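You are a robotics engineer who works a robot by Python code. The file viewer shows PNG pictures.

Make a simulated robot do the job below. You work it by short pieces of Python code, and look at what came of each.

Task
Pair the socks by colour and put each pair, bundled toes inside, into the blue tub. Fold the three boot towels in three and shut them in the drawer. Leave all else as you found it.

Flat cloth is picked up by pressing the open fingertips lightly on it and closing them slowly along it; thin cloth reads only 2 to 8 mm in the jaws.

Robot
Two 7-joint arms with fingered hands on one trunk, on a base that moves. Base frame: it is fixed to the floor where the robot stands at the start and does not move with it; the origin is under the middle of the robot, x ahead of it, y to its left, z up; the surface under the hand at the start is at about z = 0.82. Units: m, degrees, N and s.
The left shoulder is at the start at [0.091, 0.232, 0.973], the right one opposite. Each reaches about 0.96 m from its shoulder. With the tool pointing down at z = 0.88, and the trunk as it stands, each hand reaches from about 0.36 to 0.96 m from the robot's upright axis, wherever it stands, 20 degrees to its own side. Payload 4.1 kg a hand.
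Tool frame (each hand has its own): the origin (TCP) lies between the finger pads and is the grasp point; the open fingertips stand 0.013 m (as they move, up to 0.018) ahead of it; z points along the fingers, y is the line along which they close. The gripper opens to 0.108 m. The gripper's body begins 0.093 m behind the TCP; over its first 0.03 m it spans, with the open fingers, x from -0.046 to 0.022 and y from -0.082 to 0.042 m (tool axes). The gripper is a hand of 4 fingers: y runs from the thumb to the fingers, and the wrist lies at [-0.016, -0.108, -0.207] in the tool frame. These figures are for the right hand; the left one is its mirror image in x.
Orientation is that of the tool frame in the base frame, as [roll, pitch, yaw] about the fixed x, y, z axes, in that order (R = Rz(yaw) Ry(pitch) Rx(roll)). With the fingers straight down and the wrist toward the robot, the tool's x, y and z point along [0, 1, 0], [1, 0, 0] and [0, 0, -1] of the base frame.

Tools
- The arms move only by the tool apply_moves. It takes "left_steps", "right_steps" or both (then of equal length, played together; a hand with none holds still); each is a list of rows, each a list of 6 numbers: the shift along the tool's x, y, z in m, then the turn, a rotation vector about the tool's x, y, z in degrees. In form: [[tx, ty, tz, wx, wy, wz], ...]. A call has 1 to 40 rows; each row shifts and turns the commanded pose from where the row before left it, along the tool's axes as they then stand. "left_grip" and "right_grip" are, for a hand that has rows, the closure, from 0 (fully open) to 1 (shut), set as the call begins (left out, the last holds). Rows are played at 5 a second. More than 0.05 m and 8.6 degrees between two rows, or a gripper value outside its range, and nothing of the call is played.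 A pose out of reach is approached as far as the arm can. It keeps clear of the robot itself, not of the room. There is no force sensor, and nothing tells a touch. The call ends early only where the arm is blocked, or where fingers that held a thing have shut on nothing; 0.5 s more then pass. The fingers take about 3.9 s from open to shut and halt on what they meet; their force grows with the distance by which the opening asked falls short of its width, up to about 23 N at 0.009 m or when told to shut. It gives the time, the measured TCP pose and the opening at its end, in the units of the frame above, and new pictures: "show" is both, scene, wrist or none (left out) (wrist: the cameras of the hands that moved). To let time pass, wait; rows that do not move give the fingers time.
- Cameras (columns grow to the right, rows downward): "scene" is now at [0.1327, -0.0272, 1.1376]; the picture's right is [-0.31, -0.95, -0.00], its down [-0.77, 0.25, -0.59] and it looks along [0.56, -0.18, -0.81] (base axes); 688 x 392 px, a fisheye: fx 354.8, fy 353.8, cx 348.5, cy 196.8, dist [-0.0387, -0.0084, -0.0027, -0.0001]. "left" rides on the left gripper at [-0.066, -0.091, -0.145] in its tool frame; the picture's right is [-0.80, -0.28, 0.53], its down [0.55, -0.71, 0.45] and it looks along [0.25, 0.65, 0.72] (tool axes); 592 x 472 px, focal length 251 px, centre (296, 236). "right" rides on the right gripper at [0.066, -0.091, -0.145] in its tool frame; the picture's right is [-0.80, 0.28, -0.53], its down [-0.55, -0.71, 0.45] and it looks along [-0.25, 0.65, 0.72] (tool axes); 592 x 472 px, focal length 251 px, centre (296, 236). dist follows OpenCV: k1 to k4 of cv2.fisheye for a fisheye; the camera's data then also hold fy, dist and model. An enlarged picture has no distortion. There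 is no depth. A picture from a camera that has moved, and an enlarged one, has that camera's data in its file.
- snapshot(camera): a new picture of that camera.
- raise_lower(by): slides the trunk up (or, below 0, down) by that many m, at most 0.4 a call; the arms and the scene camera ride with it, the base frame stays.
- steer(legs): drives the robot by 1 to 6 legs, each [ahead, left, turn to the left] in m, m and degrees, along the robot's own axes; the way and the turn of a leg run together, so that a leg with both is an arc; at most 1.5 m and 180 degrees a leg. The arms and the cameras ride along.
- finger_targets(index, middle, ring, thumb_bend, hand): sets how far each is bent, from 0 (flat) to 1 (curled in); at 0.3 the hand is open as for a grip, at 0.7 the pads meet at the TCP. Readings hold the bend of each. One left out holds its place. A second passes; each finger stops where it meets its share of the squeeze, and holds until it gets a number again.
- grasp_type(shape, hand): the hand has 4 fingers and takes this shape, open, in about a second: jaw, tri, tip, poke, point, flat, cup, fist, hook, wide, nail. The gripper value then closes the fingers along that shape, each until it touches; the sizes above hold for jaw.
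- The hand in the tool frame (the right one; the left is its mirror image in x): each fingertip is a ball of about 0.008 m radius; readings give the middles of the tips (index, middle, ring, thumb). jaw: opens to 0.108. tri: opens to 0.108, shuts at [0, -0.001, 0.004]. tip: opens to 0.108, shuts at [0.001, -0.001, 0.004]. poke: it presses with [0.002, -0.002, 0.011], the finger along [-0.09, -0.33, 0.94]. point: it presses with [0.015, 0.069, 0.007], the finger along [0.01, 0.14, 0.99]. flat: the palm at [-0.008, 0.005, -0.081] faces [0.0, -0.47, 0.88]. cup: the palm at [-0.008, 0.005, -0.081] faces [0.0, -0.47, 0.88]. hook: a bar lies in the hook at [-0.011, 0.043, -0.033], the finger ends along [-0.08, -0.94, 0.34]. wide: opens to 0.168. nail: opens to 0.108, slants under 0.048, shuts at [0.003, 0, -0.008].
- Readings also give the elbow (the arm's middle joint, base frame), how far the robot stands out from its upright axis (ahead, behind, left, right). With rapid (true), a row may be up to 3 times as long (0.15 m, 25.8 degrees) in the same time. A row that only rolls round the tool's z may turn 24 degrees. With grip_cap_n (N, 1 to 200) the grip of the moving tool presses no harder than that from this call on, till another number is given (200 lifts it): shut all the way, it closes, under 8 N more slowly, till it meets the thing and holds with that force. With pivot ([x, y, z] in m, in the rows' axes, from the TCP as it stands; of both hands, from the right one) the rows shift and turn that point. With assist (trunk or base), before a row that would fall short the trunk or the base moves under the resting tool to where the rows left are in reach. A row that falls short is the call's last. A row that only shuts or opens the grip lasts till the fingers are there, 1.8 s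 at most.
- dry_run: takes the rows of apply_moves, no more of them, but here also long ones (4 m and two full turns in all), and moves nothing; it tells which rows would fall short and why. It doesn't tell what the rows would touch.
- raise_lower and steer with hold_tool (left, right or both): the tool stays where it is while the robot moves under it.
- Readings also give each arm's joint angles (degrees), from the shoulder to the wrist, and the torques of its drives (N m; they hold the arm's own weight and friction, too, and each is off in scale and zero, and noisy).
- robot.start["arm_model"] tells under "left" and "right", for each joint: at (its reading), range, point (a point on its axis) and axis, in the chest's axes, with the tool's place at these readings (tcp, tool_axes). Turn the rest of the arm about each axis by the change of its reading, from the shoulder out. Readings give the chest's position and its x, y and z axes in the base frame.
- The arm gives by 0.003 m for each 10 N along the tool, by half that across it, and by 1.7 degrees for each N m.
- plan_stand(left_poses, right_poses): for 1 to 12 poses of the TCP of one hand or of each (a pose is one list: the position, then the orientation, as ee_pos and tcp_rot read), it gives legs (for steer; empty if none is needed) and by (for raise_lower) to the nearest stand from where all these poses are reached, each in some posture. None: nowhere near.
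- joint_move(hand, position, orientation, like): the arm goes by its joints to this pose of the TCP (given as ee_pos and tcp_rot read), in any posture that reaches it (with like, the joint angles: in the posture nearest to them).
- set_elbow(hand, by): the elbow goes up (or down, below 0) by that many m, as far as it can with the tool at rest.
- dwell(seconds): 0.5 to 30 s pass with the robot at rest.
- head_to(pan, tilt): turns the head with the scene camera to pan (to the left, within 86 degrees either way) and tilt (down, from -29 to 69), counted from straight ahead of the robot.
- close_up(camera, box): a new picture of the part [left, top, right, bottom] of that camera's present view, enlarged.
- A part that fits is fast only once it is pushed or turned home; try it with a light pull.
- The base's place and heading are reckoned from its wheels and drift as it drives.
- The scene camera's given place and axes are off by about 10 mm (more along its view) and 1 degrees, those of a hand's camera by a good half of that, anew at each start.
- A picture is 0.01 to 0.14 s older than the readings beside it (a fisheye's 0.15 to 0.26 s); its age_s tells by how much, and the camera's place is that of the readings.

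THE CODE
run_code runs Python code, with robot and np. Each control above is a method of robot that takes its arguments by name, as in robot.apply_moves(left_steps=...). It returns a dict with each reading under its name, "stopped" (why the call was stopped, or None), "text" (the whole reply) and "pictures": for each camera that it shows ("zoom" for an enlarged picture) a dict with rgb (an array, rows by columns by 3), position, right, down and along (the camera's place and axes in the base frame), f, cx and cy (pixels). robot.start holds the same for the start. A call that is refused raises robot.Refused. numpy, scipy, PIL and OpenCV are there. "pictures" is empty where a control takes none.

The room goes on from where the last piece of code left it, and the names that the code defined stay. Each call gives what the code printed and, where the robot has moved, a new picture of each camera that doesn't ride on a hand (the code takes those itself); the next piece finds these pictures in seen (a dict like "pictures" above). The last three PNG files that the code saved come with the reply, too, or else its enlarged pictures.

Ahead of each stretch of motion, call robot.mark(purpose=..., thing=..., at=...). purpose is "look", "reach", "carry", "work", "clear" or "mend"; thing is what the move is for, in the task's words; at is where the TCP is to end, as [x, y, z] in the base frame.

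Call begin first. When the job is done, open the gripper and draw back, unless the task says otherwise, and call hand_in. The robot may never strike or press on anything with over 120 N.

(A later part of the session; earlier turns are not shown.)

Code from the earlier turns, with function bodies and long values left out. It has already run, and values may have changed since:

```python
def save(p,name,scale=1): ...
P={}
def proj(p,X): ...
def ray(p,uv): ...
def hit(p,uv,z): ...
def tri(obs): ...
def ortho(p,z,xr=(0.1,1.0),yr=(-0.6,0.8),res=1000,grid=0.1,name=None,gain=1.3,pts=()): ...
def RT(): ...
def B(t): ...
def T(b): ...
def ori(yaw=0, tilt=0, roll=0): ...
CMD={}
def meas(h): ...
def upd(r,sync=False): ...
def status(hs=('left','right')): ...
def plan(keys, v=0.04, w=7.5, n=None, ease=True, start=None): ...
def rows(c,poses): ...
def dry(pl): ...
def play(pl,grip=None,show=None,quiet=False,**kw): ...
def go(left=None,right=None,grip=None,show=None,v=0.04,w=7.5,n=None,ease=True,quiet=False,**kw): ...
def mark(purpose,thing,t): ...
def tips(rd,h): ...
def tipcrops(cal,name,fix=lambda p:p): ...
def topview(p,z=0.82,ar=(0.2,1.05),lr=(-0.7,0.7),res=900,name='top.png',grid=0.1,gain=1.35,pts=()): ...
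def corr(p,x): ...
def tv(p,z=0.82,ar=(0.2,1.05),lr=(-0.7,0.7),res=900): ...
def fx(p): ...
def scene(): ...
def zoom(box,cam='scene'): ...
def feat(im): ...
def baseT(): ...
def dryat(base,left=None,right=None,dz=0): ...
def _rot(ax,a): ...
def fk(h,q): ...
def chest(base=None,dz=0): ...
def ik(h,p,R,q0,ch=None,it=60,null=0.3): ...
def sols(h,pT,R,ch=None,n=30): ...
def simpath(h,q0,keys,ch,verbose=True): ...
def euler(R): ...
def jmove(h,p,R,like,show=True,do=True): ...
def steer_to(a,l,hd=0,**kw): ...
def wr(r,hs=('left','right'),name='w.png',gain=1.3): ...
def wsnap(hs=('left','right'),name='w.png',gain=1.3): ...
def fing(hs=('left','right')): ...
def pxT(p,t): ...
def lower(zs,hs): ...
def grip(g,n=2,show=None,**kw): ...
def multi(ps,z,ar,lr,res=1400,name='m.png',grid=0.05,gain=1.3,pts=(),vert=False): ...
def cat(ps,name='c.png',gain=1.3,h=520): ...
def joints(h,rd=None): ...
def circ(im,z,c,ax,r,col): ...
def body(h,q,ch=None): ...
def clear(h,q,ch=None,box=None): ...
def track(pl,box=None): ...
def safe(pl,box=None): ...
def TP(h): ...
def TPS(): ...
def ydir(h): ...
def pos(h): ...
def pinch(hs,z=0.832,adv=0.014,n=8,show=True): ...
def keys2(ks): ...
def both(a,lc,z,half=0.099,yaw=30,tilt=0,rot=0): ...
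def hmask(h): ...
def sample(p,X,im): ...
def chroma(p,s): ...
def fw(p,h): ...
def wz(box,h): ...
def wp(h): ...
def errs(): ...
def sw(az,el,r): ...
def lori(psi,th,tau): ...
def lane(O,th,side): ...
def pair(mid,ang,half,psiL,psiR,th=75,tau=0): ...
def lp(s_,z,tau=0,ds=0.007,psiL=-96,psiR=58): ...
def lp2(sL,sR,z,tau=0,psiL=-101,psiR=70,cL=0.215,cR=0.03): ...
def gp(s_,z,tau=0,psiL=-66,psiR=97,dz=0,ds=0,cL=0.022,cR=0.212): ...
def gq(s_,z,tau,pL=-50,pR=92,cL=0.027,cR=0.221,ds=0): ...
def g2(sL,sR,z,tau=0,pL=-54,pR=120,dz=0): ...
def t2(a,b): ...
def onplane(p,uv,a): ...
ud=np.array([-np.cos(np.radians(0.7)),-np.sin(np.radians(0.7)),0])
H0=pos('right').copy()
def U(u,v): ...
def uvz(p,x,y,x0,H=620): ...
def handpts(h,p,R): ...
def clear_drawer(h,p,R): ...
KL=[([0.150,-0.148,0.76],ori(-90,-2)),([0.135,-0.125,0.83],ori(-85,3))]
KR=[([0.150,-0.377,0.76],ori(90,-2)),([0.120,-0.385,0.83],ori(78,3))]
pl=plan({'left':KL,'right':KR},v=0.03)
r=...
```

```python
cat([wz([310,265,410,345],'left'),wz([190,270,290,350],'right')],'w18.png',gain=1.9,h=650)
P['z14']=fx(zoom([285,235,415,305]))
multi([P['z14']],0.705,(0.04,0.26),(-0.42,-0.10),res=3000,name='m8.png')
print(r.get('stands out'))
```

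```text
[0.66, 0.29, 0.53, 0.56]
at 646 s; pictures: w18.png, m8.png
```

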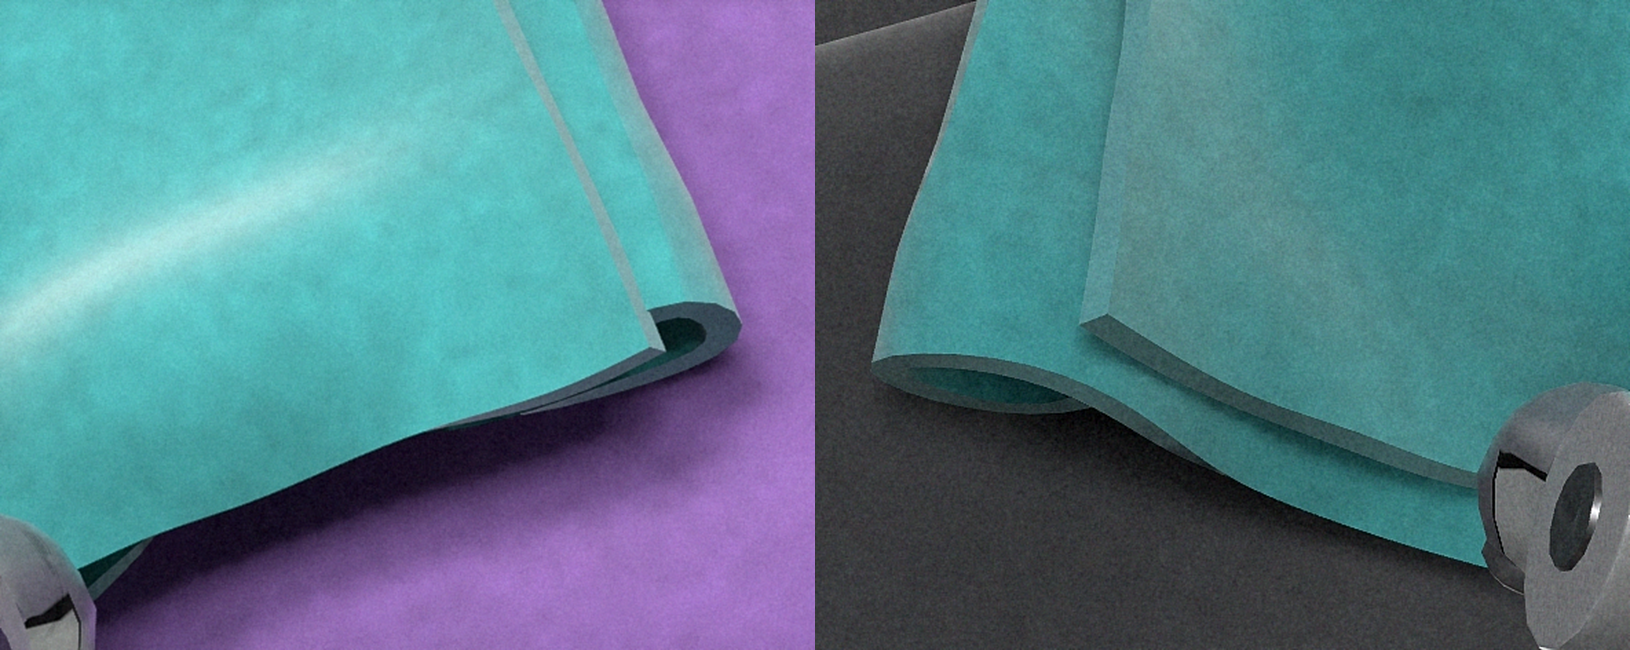

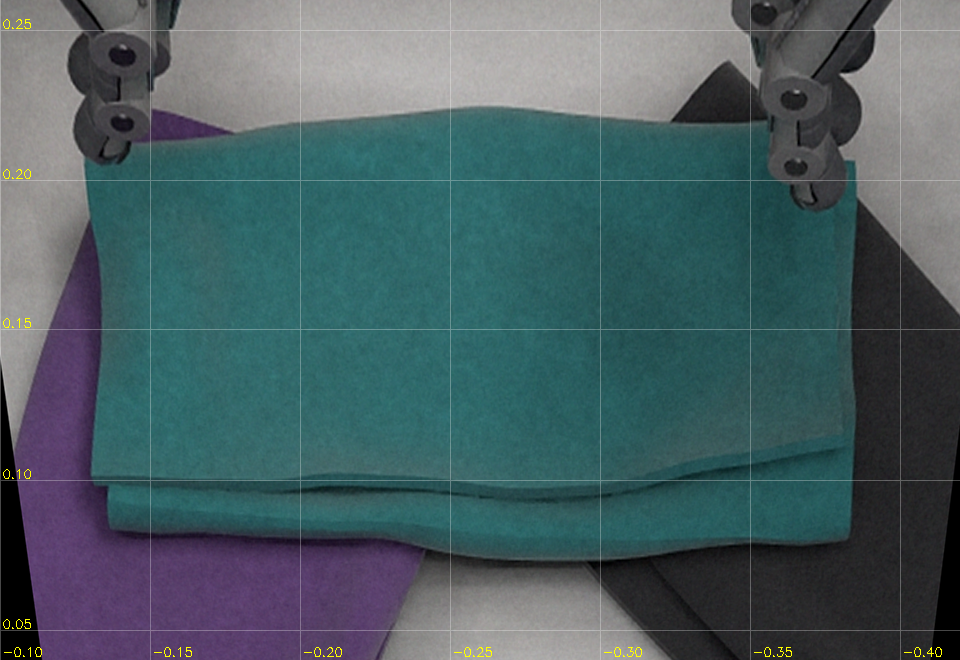

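```python
zf=fx(zoom([235,320,485,385]))
cat([zf],'z15.png',h=700)
# front top edge / handle via scene + wrist cams
multi([zf,P['l8'],P['r8']],0.79,(-0.16,0.02),(-0.56,0.0),res=1100,name='m9.png',vert=True)
KL=[([0.125,-0.09,0.875],ori(-75,5)),([0.10,-0.03,0.905],ori(-55,7)),([0.085,0.01,0.91],ori(-40,7)),([0.08,0.02,0.91],ori(-35,7))]
KR=[([0.04,-0.375,0.862],ori(55,10)),([-0.07,-0.345,0.858],ori(28,20)),([-0.118,-0.315,0.815],ori(14,27)),([-0.112,-0.30,0.755],ori(10,30))]
pl=plan({'left':KL,'right':KR},v=0.035)
print(safe(pl))
pl2=plan({'right':KR+[([0.0,-0.29,0.752],ori(8,34)),([0.245,-0.285,0.748],ori(1,42))]},v=0.04)
print(safe(pl2))
```

```text
track left {'shelf': 0.491, 'wall': 0.737} err 0.016 end q [ 110.   64. -146.  125.  159.   24.  -47.]
track right {'shelf': 0.561, 'wall': 0.763} err 0.0 end q [-38.   3. -40. 110. -76. -21.  65.]
dry: ['every row is in reach'] rows 13
True
track right {'shelf': 0.501, 'wall': 0.649} err 0.0 end q [ 14.  -4. -22.  62. -93. -26. 101.]
dry: ['every row is in reach'] rows 21
True
at 646 s; pictures: scene, z15.png, m9.png
```

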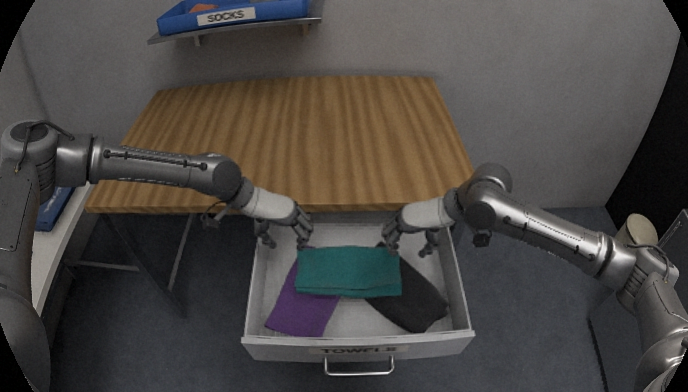

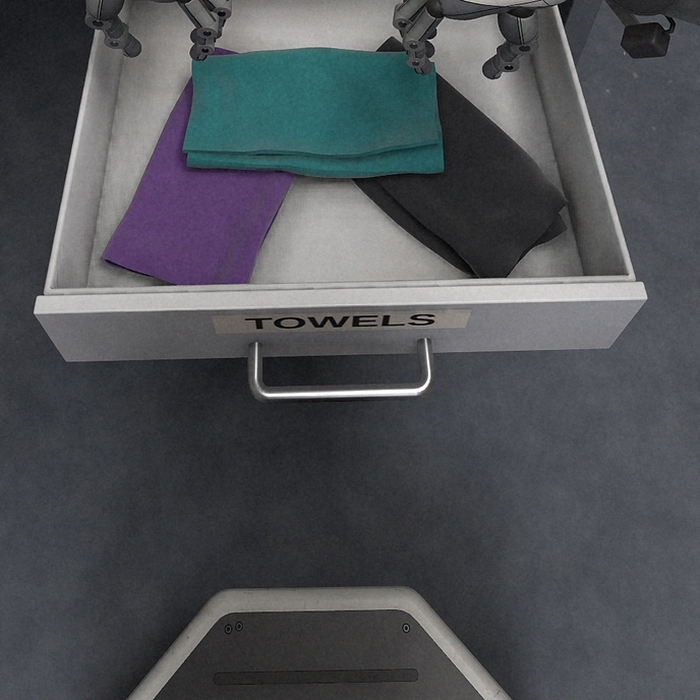

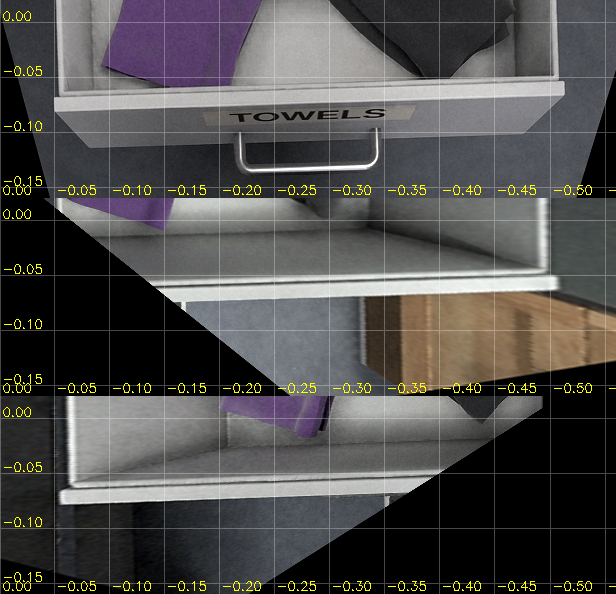

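```python
ch=chest()
qL=np.array(r['left_joint angles']);qR=np.array(r['right_joint angles'])
for KL in ([([0.15,-0.07,0.885],ori(-80,7)),([0.20,0.04,0.91],ori(-75,10))],
           [([0.15,-0.07,0.885],ori(-85,10)),([0.17,0.03,0.91],ori(-85,15))],
           [([0.16,-0.07,0.885],ori(-70,5)),([0.22,0.04,0.91],ori(-50,7))]):
    print('L'); simpath('left',qL,[(pos('left'),CMD['left'][1])]+KL,ch)
for KR in ([([0.04,-0.375,0.862],ori(55,10)),([-0.07,-0.345,0.858],ori(28,20)),([-0.118,-0.315,0.815],ori(14,27)),([-0.112,-0.30,0.755],ori(10,30)),([0.0,-0.29,0.752],ori(8,34)),([0.245,-0.285,0.748],ori(1,42))],
           [([0.04,-0.375,0.862],ori(55,5)),([-0.07,-0.345,0.858],ori(32,8)),([-0.122,-0.315,0.815],ori(18,10)),([-0.122,-0.30,0.750],ori(12,10)),([0.0,-0.29,0.748],ori(10,20)),([0.245,-0.285,0.745],ori(10,35))],
           [([0.04,-0.375,0.862],ori(62,8)),([-0.07,-0.355,0.858],ori(48,15)),([-0.122,-0.335,0.815],ori(38,20)),([-0.122,-0.32,0.752],ori(35,22)),([0.0,-0.315,0.750],ori(30,28)),([0.235,-0.31,0.745],ori(20,38))]):
    print('R'); simpath('right',qR,[(pos('right'),CMD['right'][1])]+KR,ch)
```

```text
L
left worst 0.0 margin 42
     [ 48.  49. -61. 101.  90. -51. -39.] 0.0 [-0.12  0.21  1.1 ]
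     [ 45.  56. -51. 102.  97. -54. -42.] 0.0 [-0.14  0.25  1.12]
     [ 43.  57. -38.  86. 107. -64. -56.] 0.0 [-0.16  0.26  1.12]
L
left worst 0.0 margin 43
     [ 48.  49. -61. 101.  90. -51. -39.] 0.0 [-0.12  0.21  1.1 ]
     [ 44.  54. -48.  98. 103. -58. -51.] 0.0 [-0.14  0.24  1.11]
     [ 40.  56. -33.  85. 113. -72. -66.] 0.0 [-0.16  0.26  1.11]
L
left worst 0.0 margin 39
     [ 48.  49. -61. 101.  90. -51. -39.] 0.0 [-0.12  0.21  1.1 ]
     [ 46.  57. -54. 105.  86. -49. -26.] 0.0 [-0.15  0.25  1.12]
     [ 43.  62. -47.  97.  85. -45. -18.] 0.0 [-0.17  0.28  1.14]
R
right worst 0.0 margin 4
     [ 39.  49. -54. 109.  75. -52. -23.] 0.0 [-0.13 -0.75  1.07]
     [ 19.  50. -47. 131.  36. -53.  16.] 0.0 [-0.23 -0.77  1.01]
     [ -9.  31. -53. 140. -20. -60.  36.] 0.0 [-0.42 -0.68  0.91]
     [-24.  21. -57. 126. -57. -48.  57.] 0.0 [-0.53 -0.61  0.91]
     [-21.  21. -59. 111. -72. -47.  79.] 0.0 [-0.5  -0.61  0.9 ]
     [ -7.  17. -55. 101. -66. -48.  82.] 0.0 [-0.41 -0.59  0.87]
     [ 22.   9. -47.  63. -71. -42. 105.] 0.0 [-0.21 -0.53  0.9 ]
R
right worst 0.001 margin 1
     [ 39.  49. -54. 109.  75. -52. -23.] 0.0 [-0.13 -0.75  1.07]
     [ 24.  50. -50. 131.  38. -58.  19.] 0.0 [-0.21 -0.77  1.02]
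     [  6.  37. -59. 143.  -6. -77.  42.] 0.001 [-0.32 -0.71  0.93]
     [ -9.  24. -65. 135. -32. -77.  47.] 0.0 [-0.42 -0.64  0.89]
     [-14.  20. -63. 121. -40. -68.  55.] 0.0 [-0.46 -0.61  0.88]
     [ -3.  17. -56. 109. -41. -58.  61.] 0.0 [-0.38 -0.59  0.87]
     [ 21.  10. -44.  68. -56. -32.  87.] 0.0 [-0.22 -0.54  0.9 ]
R
right worst 0.0 margin 1
     [ 39.  49. -54. 109.  75. -52. -23.] 0.0 [-0.13 -0.75  1.07]
     [ 24.  52. -49. 130.  45. -52.   9.] 0.0 [-0.21 -0.78  1.03]
     [  1.  45. -52. 143.   7. -55.  26.] 0.0 [-0.35 -0.76  0.96]
     [-13.  38. -58. 136. -23. -46.  37.] 0.0 [-0.45 -0.72  0.93]
     [-16.  33. -58. 122. -35. -35.  47.] 0.0 [-0.47 -0.69  0.92]
     [ -5.  28. -51. 110. -34. -30.  54.] 0.0 [-0.39 -0.66  0.9 ]
     [ 12.   5. -26.  71. -48.  -9.  60.] 0.0 [-0.27 -0.52  0.88]
at 646 s; pictures: none, as the robot has not moved
```

```python
KL=[([0.14,-0.095,0.865],ori(-85,7)),([0.155,-0.04,0.895],ori(-85,12)),([0.168,0.01,0.905],ori(-85,15)),([0.175,0.04,0.905],ori(-85,16))]
KR=[([0.035,-0.372,0.842],ori(55,10)),([-0.065,-0.345,0.838],ori(30,20)),([-0.118,-0.318,0.805],ori(15,27)),([-0.112,-0.30,0.755],ori(10,30))]
pl=plan({'left':KL,'right':KR},v=0.032)
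ok=safe(pl)
# clearance of the right fingertips from the front panel along the keys
for k in KR: print(clear_drawer('right',*k))
if ok:
    mark('reach','drawer',[-0.112,-0.30,0.755])
    r=play(pl,grip={'right':0.72})
    cat([wp('right')],'w19.png')
    fing(['right'])
```

```text
track left {'shelf': 0.447, 'wall': 0.697} err 0.0 end q [ 58.  65. -67.  79. 140. -59. -83.]
track right {'shelf': 0.564, 'wall': 0.765} err 0.0 end q [-44.  -6. -35. 110. -72. -12.  53.]
dry: ['every row is in reach'] rows 12
{'front': 0.082, 'L': 0.281, 'R': 0.107, 'table': 0.173}
{'front': 0.063, 'L': 0.268, 'R': 0.125, 'table': 0.276}
{'front': 0.054, 'L': 0.244, 'R': 0.172, 'table': 0.334}
{'front': 0.006, 'L': 0.221, 'R': 0.175, 'table': 0.332}
t 649.3 stopped None
  left T [0.1743 0.0407 0.9052] err mm [-0.7  0.7  0.2] deg 0.2 w 0.0452 elbowT [-0.13  0.26  1.22] q [61.6, 65.6, -72.2, 79.1, 143.7, -57.3, -85.1]
  right T [-0.1127 -0.3     0.7557] err mm [-0.7  0.   0.7] deg 0.3 w 0.0309 elbowT [-0.59 -0.52  0.92] q [-35.7, 6.4, -43.1, 110.4, -75.3, -26.0, 66.0]
  right w 0.0309 bend [0.59, 0.59, 0.58, 0.58] tipz [0.7633 0.7642 0.7676 0.7403] tool [[0.0094, 0.0228, 0.0043], [-0.01, 0.023, 0.0034], [-0.0282, 0.0243, 0.0003], [-0.0012, -0.0247, 0.0036]]
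at 649 s; pictures: scene, w19.png
```

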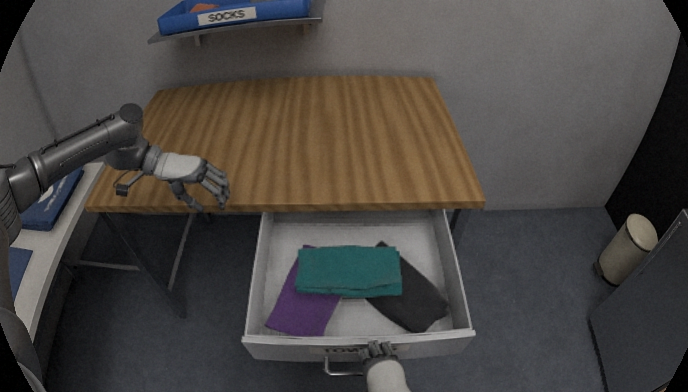

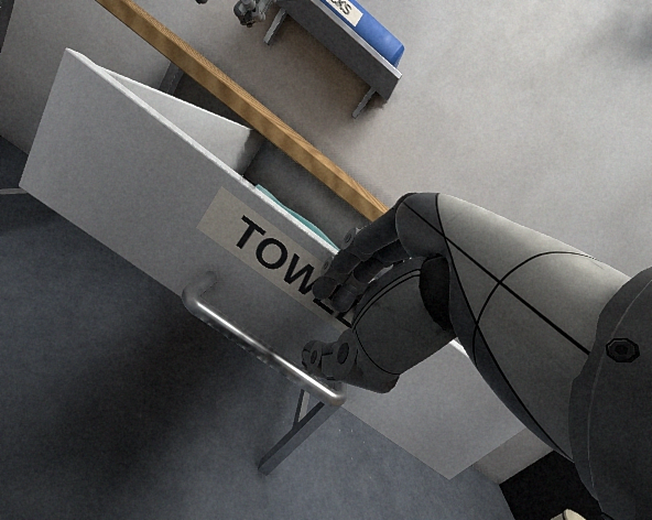

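```python
pl=plan({'right':[([-0.09,-0.299,0.755],ori(9,31)),([0.03,-0.293,0.755],ori(6,38)),([0.226,-0.287,0.754],ori(2,44))]},v=0.02)
ok=safe(pl)
if ok:
    mark('work','drawer',[0.238,-0.287,0.754])
    r=play(pl)
    P['r9']=wp('right')
    cat([P['r9'],wz([60,120,330,380],'right')],'w20.png')
    cat([fx(zoom([245,180,475,300]))],'z16.png',h=700)
    fing(['right'])
```

```text
track right {'shelf': 0.515, 'wall': 0.67} err 0.0 end q [ 12.   1. -29.  66. -90. -30. 103.]
dry: ['every row is in reach'] rows 19
t 653.6 stopped None
  right T [ 0.2252 -0.2867  0.7547] err mm [-0.8  0.3  0.7] deg 0.3 w 0.032 elbowT [-0.24 -0.53  0.88] q [16.8, 8.0, -42.9, 67.5, -77.5, -40.0, 104.0]
  right w 0.032 bend [0.59, 0.57, 0.59, 0.58] tipz [0.7675 0.7684 0.7715 0.7349] tool [[0.0094, 0.0228, 0.0043], [-0.0098, 0.0249, 0.0052], [-0.0282, 0.0243, 0.0003], [-0.0012, -0.0247, 0.0036]]
at 654 s; pictures: scene, w20.png, z16.png
```

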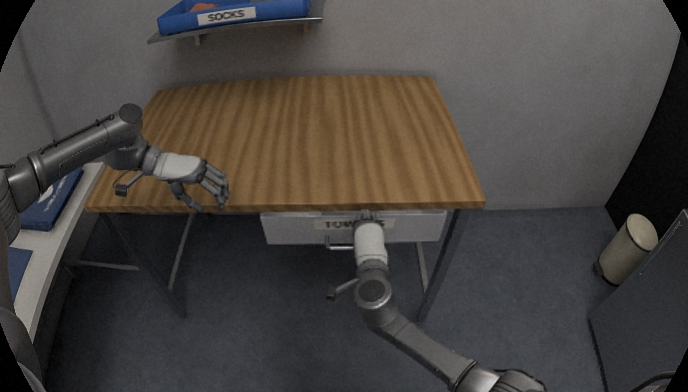

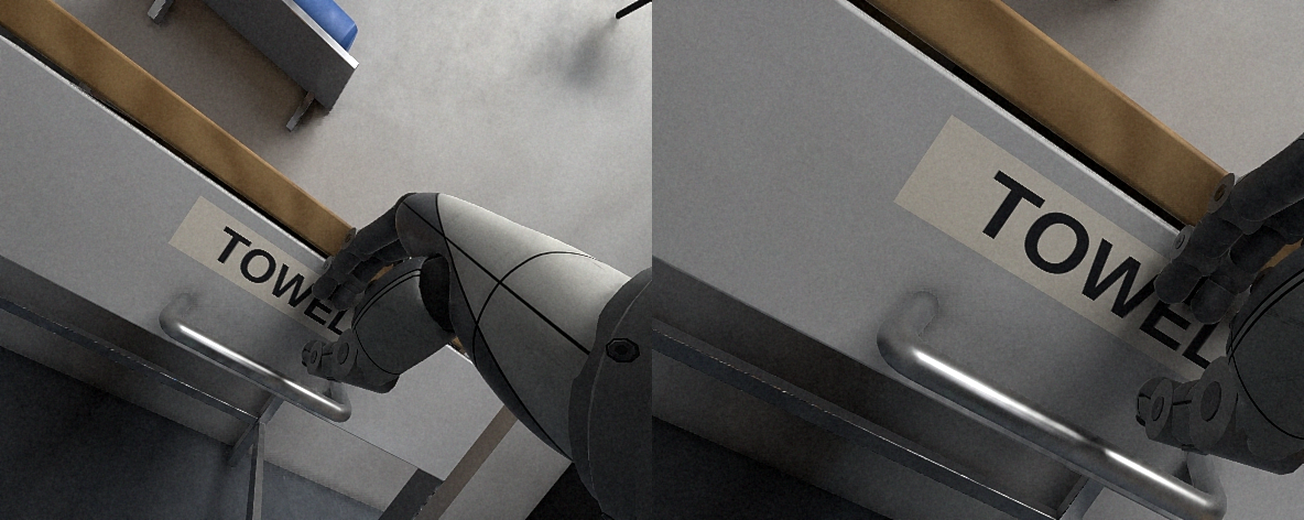

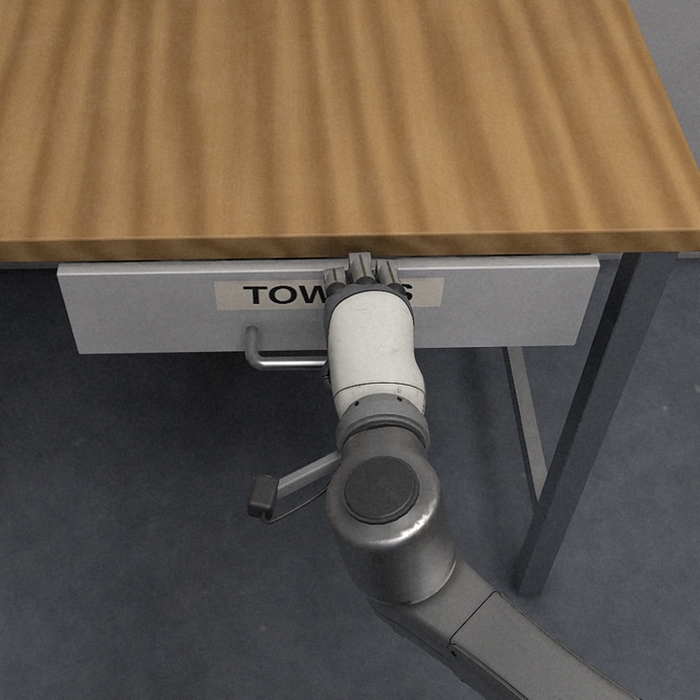

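```python
pl=plan({'right':[([0.242,-0.2866,0.747],ori(2,46))]},n=4)
r=play(pl)
fing(['right']); print(r['right_joint torques'])
P['r10']=wp('right')
cat([P['r10'],wz([60,120,330,380],'right')],'w21.png')
cat([fx(zoom([245,180,475,300]))],'z17.png',h=700)
print([k for k in P])
```

```text
t 654.8 stopped None
  right T [ 0.2393 -0.2861  0.7488] err mm [-2.7  0.5  1.8] deg 0.5 w 0.0306 elbowT [-0.23 -0.53  0.89] q [19.6, 8.2, -44.1, 61.9, -82.5, -40.8, 112.5]
  right w 0.0306 bend [0.59, 0.61, 0.59, 0.58] tipz [0.7624 0.7612 0.7662 0.7284] tool [[0.0094, 0.0228, 0.0043], [-0.0093, 0.0202, 0.0033], [-0.0282, 0.0243, 0.0003], [-0.0012, -0.0247, 0.0036]]
[15.99, -0.79, 3.53, 6.94, -0.03, -0.36, -0.14]
['s0', 's1', 's2', 'l0', 'r0', 'z2', 'zl', 's3', 's4', 'z4a', 'z4b', 's5', 'z5', 'shl', 'shr', 'zt', 'zp', 'zg', 'r1', 's6', 'zd', 'zt2', 'zg2', 'zp2', 'zp3', 'zr3', 'zl3', 'l20', 'r20', 's20', 's30', 'r30', 'zh', 'zhr', 's40', 'z40', 'l1', 'l2', 'r2', 'l3', 'r3', 'z3', 'rz3', 'l4', 'r4', 'z4', 'tz', 'z6', 'l5', 'r5', 'tz2', 'lz', 'rz', 'z7', 'z13', 'l8', 'r8', 'z14', 'r9', 'r10']
at 655 s; pictures: scene, w21.png, z17.png
```

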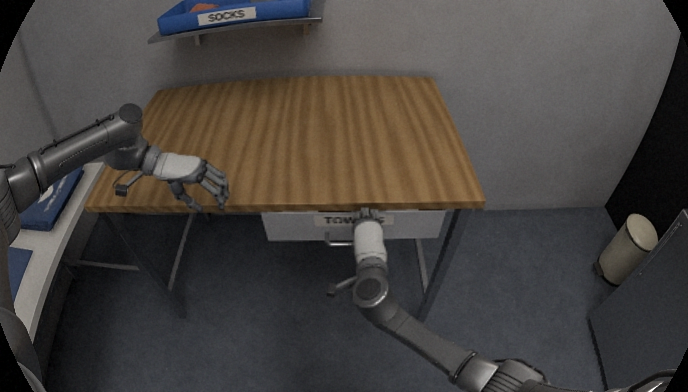

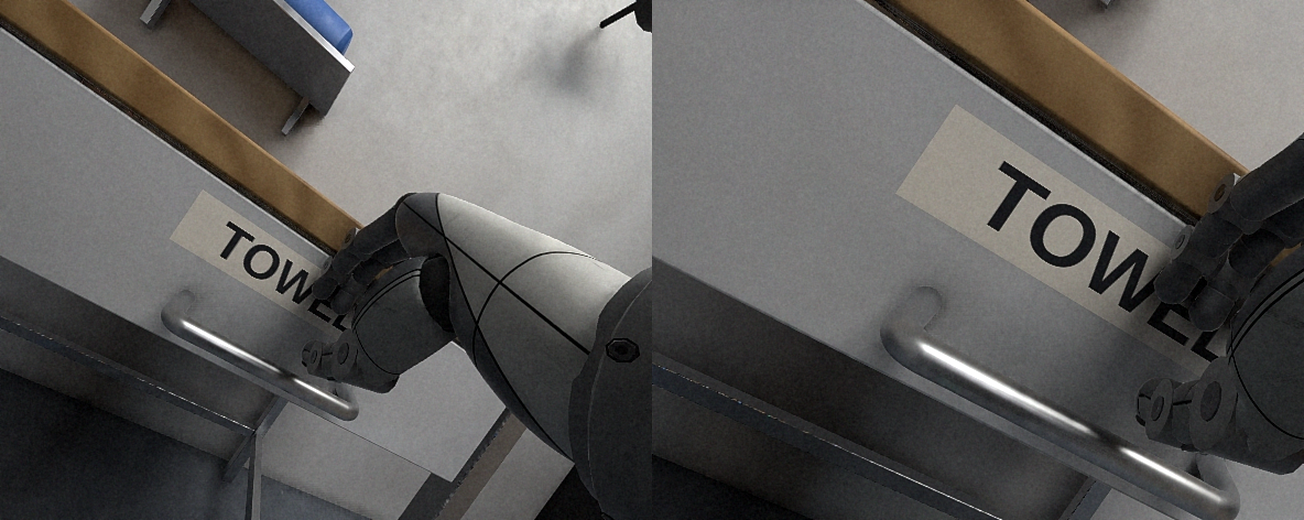

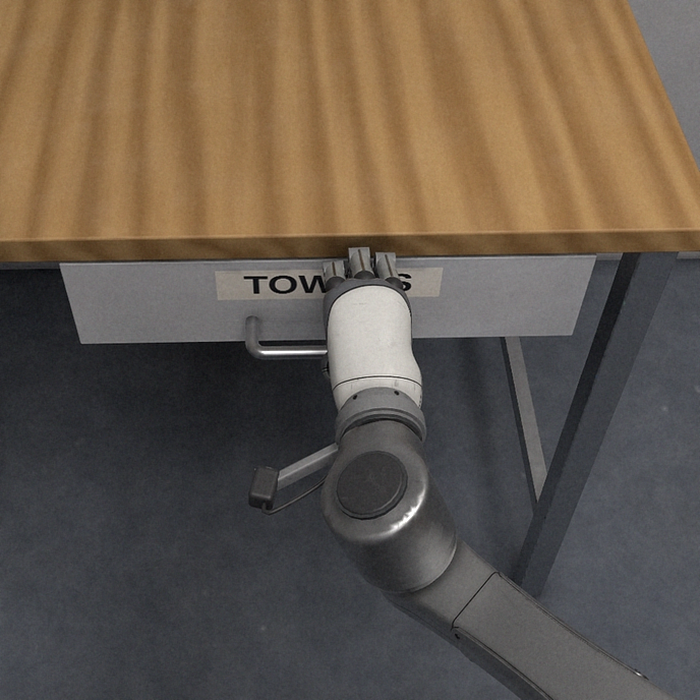

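```python
P['z17']=fx(zoom([245,180,475,300]))
for k in ['zd','s20','s30','zh','zhr','r30','r20','s40','z17','r10']:
    print(k,np.round(T(np.array(P[k]['position'])),3),P[k]['rgb'].shape)
cat([P['zh'],P['zhr']],'cmp1.png',h=700)
cat([P['r30'],P['s30']],'cmp2.png',h=520)
P['rz10']=wz([60,120,330,380],'right')
cat([P['z17'],P['rz10']],'cmp3.png',h=700)
print(H0,ud)
```

```text
zd [ 0.027 -0.204  1.472] (688, 688, 3)
s20 [ 0.044 -0.22   1.472] (392, 688, 3)
s30 [ 0.058 -0.356  1.472] (392, 688, 3)
zh [ 0.058 -0.356  1.472] (688, 688, 3)
zhr [ 0.218 -0.528  1.135] (472, 592, 3)
r30 [ 0.218 -0.528  1.135] (472, 592, 3)
r20 [ 0.476 -0.459  0.991] (472, 592, 3)
s40 [-0.337 -0.258  1.302] (392, 688, 3)
z17 [-0.304 -0.26   1.44 ] (688, 688, 3)
r10 [ 0.061 -0.224  0.787] (472, 592, 3)
[ 0.231 -0.273  0.696] [-0.9999 -0.0122  0.    ]
at 655 s; pictures: cmp1.png, cmp2.png, cmp3.png
```

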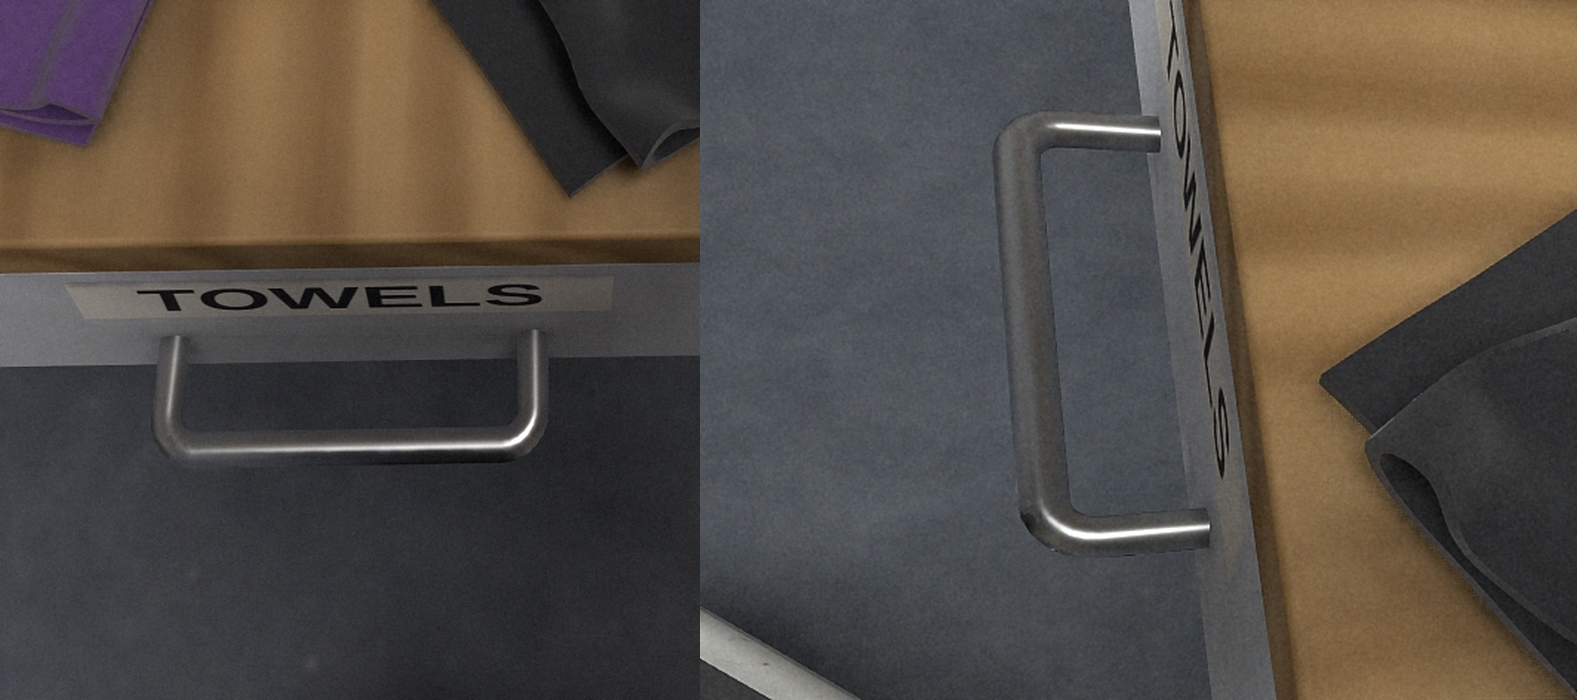

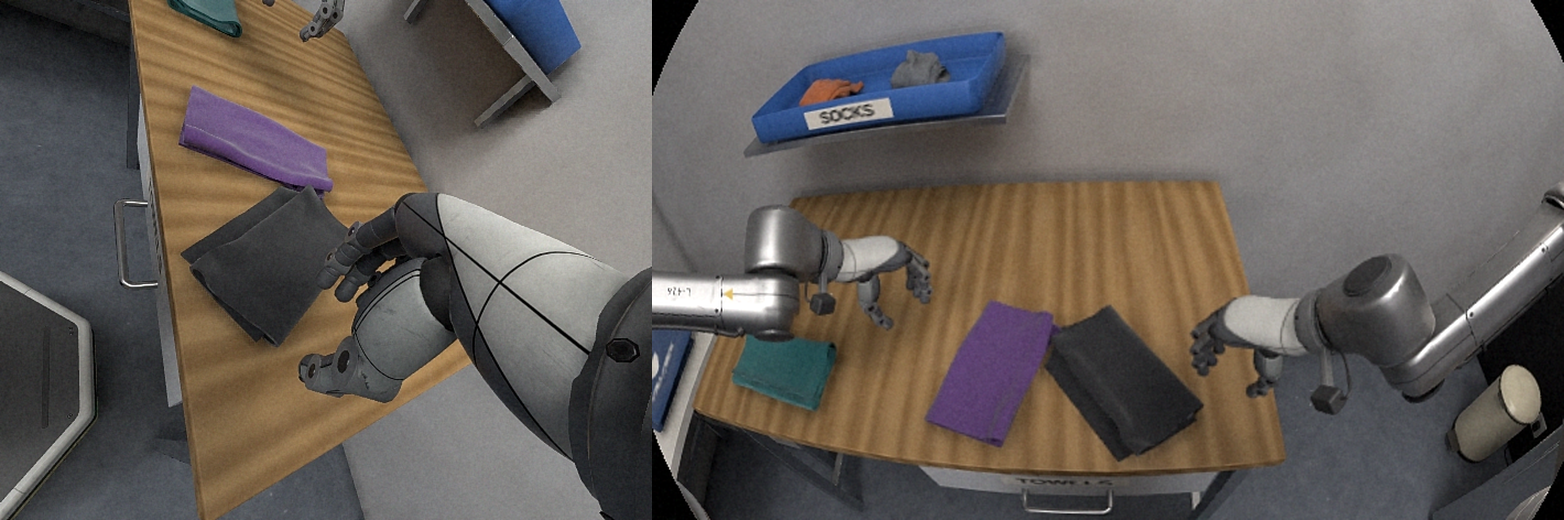

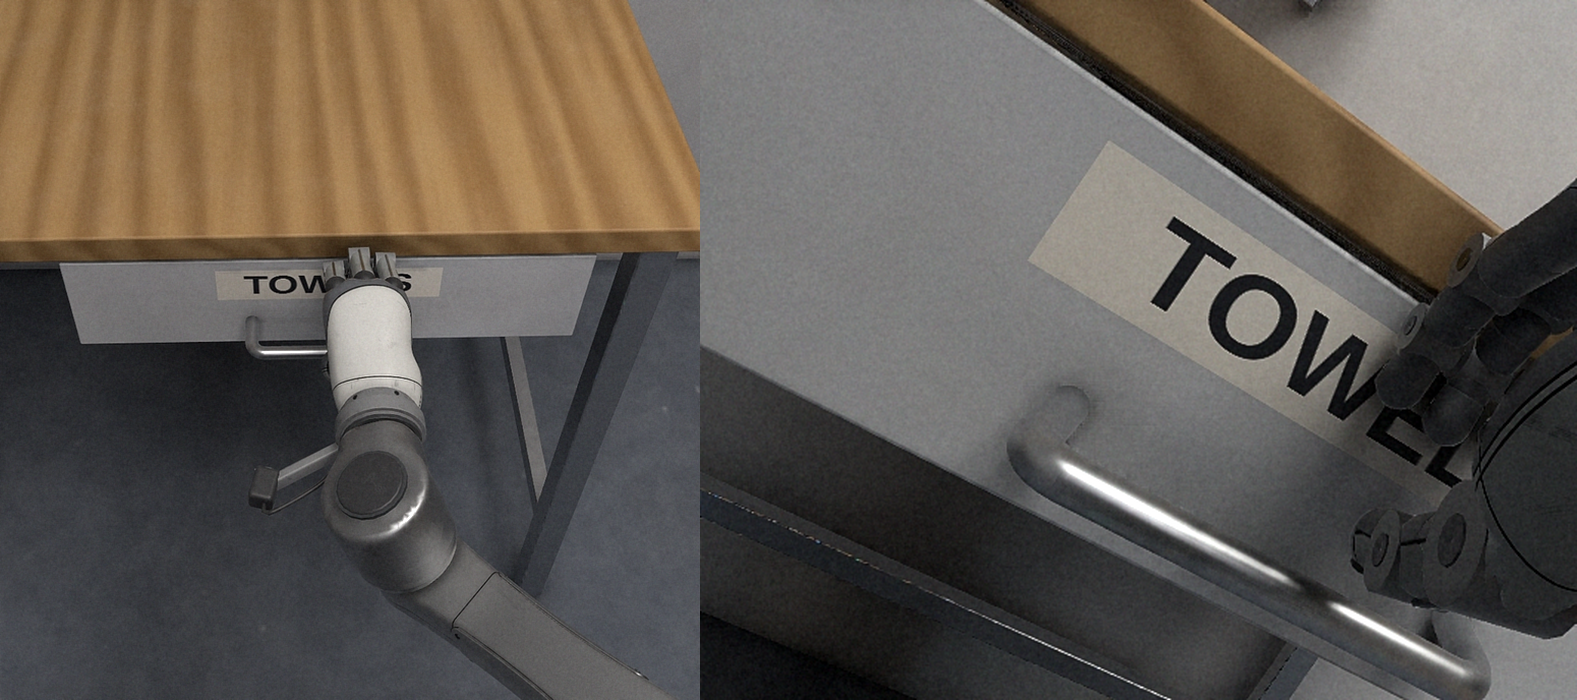

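```python
def ray(p,uv):
    d=np.array(p['along'])+np.array(p['right'])*(uv[0]-p['cx'])/p['f']+np.array(p['down'])*(uv[1]-p['cy'])/p['f']
    return T(np.array(p['position'])),T(d)
def ata(p,uv,a):
    o,d=ray(p,uv); return o+d*(a-o[0])/d[0]
def atz(p,uv,z):
    o,d=ray(p,uv); return o+d*(z-o[2])/d[2]
s=472/700
W=P['rz10']
pts={'TL':(1108,141),'BL':(1028,260),'tab_low':(1150,84),'tab_top':(1235,22),'bot':(900,446),'fronttop':(1140,104)}
Z={k:ata(W,((u-700)*s,v*s),0.265) for k,(u,v) in pts.items()}
for k in Z: print(k,Z[k])
dz_TL=Z['tab_low'][2]-Z['TL'][2]; dz_BL=Z['tab_low'][2]-Z['BL'][2]; dz_bot=Z['tab_low'][2]-Z['bot'][2]
zl=Z['tab_low'][2]
s=688/700
for nm,p,e,TL,BL,bot in (('before',P['zh'],(62,272),(65,284),(80,319),(100,365)),('now',P['z17'],(214,259),(215,270),(218,300),(225,341))):
    f=lambda uv,z: atz(p,(uv[0]*s,uv[1]*s),z)
    E=f(e,zl)
    print(nm,'edge',E,'recess mm',[round(1000*(f(q,zl-d)[0]-E[0]),1) for q,d in ((TL,dz_TL),(BL,dz_BL),(bot,dz_bot))])
cat([fx(zoom([300,195,340,250])),wz([250,190,330,270],'right')],'cmp4.png',h=700,gain=1.6)
```

```text
TL [ 0.265  -0.1711  0.774 ]
BL [ 0.265  -0.1711  0.7338]
tab_low [ 0.265  -0.1718  0.7937]
tab_top [ 0.265  -0.1811  0.8215]
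bot [ 0.265  -0.1706  0.6697]
fronttop [ 0.265  -0.1726  0.7875]
before edge [ 0.2622 -0.183   0.7937] recess mm [np.float64(1.9), np.float64(1.4), np.float64(2.1)]
now edge [ 0.2597 -0.1722  0.7937] recess mm [np.float64(4.4), np.float64(3.2), np.float64(4.9)]
at 655 s; pictures: cmp4.png
```

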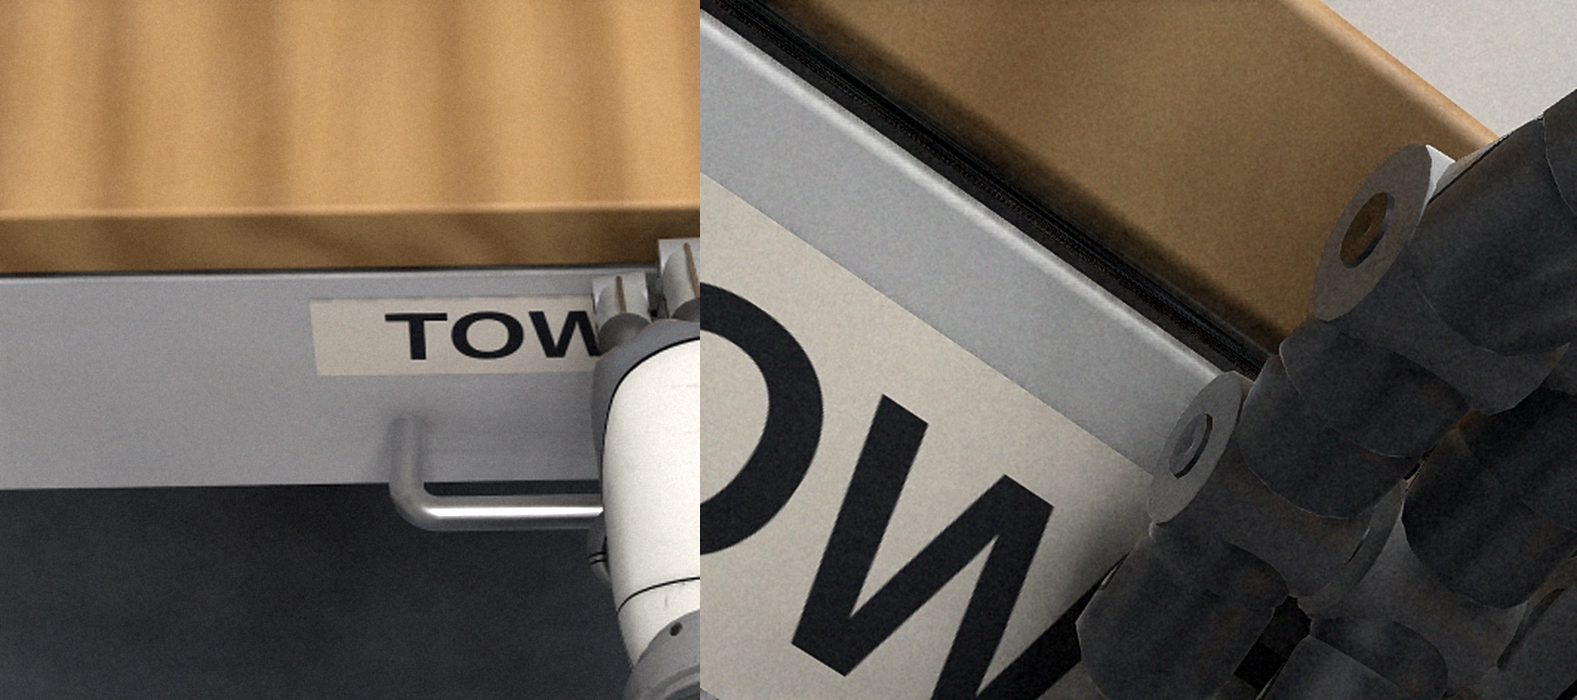

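```python
mark('clear','drawer',[0.08,-0.40,0.88])
pl=plan({'right':[([0.215,-0.288,0.755],ori(2,45)),([0.16,-0.305,0.79],ori(4,38))]},v=0.03)
if safe(pl):
    r=play(pl)
    pl=plan({'right':[([0.12,-0.35,0.84],ori(8,25)),([0.10,-0.42,0.885],ori(12,12))],
             'left':[([0.16,0.045,0.912],ori(-85,16)),([0.145,0.05,0.92],ori(-85,16))]},n=9)
    if safe(pl):
        r=play(pl,grip={'left':0,'right':0})
        cat([fx(zoom([245,180,475,300])),fx(zoom([140,0,330,60]))],'f1.png',h=650)
        cat([wp('left'),wp('right')],'f2.png')
```

```text
track right {'shelf': 0.516, 'wall': 0.668} err 0.0 end q [  7.  10. -42.  89. -58. -42.  77.]
dry: ['every row is in reach'] rows 5
t 656.4 stopped None
  right T [ 0.1594 -0.305   0.7896] err mm [-0.6  0.  -0.4] deg 0.2 w 0.0309 elbowT [-0.3  -0.57  0.87] q [8.7, 12.9, -45.7, 90.3, -57.3, -45.1, 79.6]
track right {'shelf': 0.553, 'wall': 0.736} err 0.0 end q [ 14.  34. -40. 128.   3. -77.  46.]
track left {'shelf': 0.449, 'wall': 0.699} err 0.0 end q [ 58.  70. -67.  87. 141. -57. -81.]
dry: ['every row is in reach'] rows 9
t 658.6 stopped None
  right T [ 0.0991 -0.42    0.8861] err mm [-0.9  0.   1.1] deg 0.3 w 0.1037 elbowT [-0.26 -0.7   0.93] q [14.2, 33.9, -39.7, 129.0, 1.9, -77.6, 45.9]
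  left T [0.1448 0.0503 0.9201] err mm [-0.2  0.3  0.1] deg 0.3 w 0.1057 elbowT [-0.16  0.29  1.23] q [60.6, 71.4, -71.8, 87.1, 144.1, -55.2, -83.7]
at 659 s; pictures: scene, f1.png, f2.png
```

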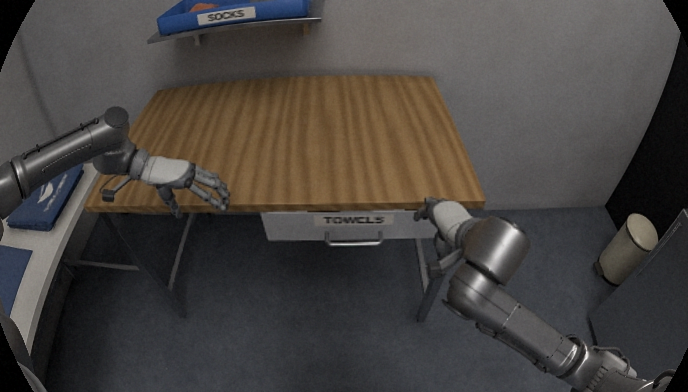

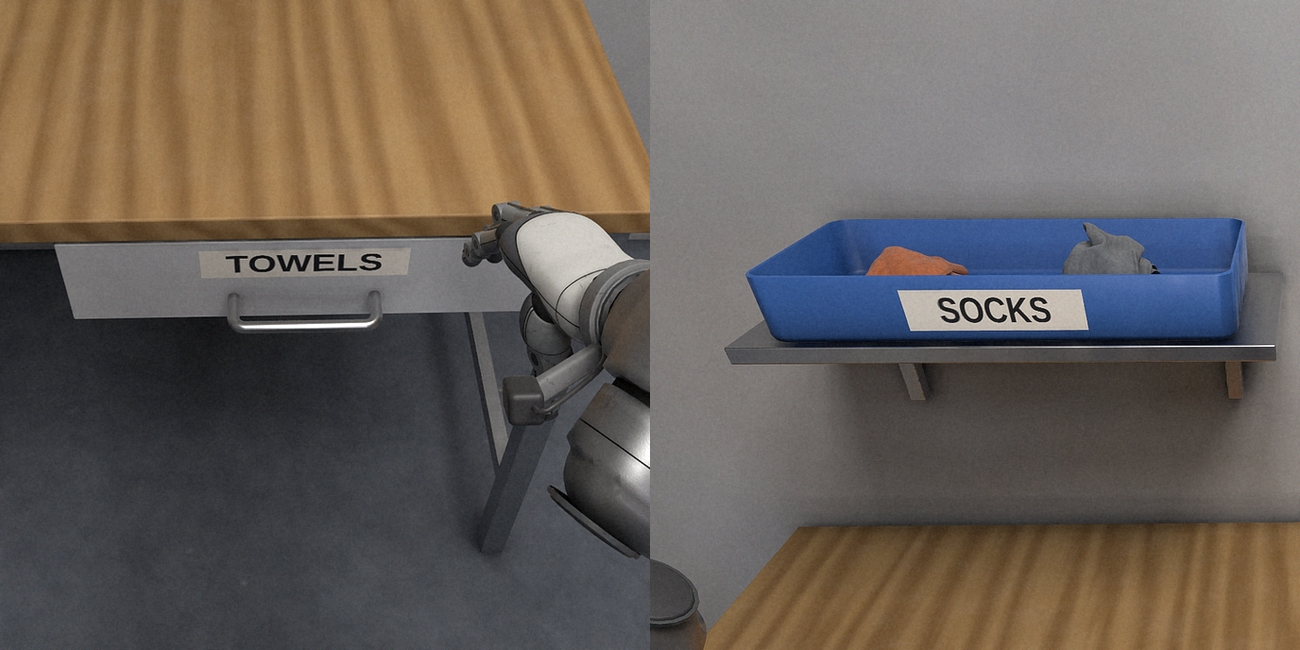

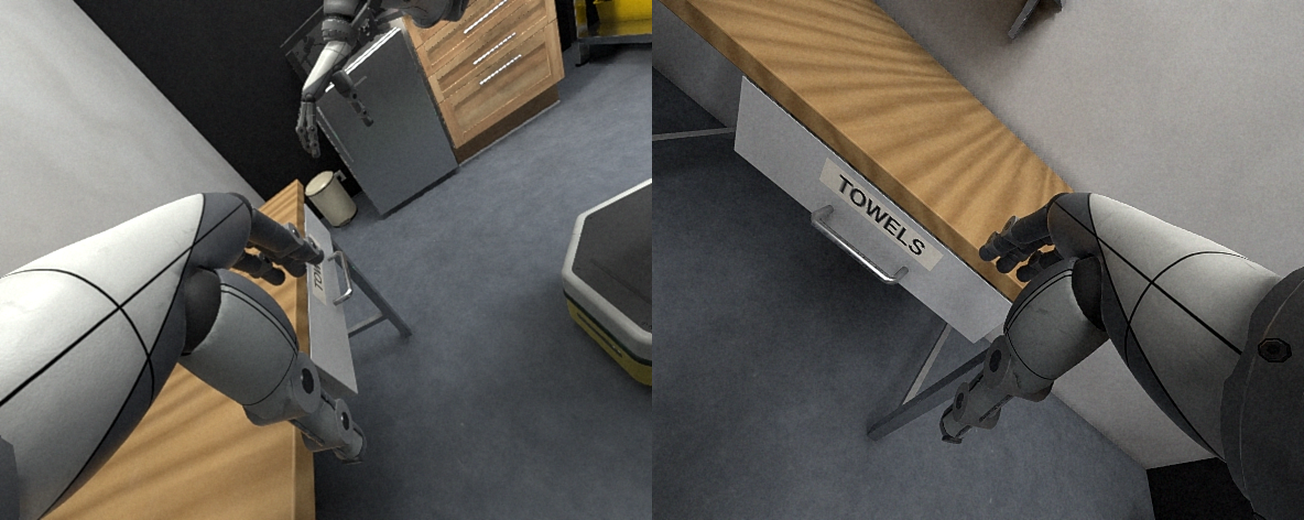

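```python
cat([robot.start['pictures']['scene'],P['s0']],'f3.png',h=480)
cat([P['s1'],P['s2']],'f4.png',h=480)
cat([scene(),P['s5']],'f5.png',h=480)
```

```text
at 659 s; pictures: f3.png, f4.png, f5.png
```

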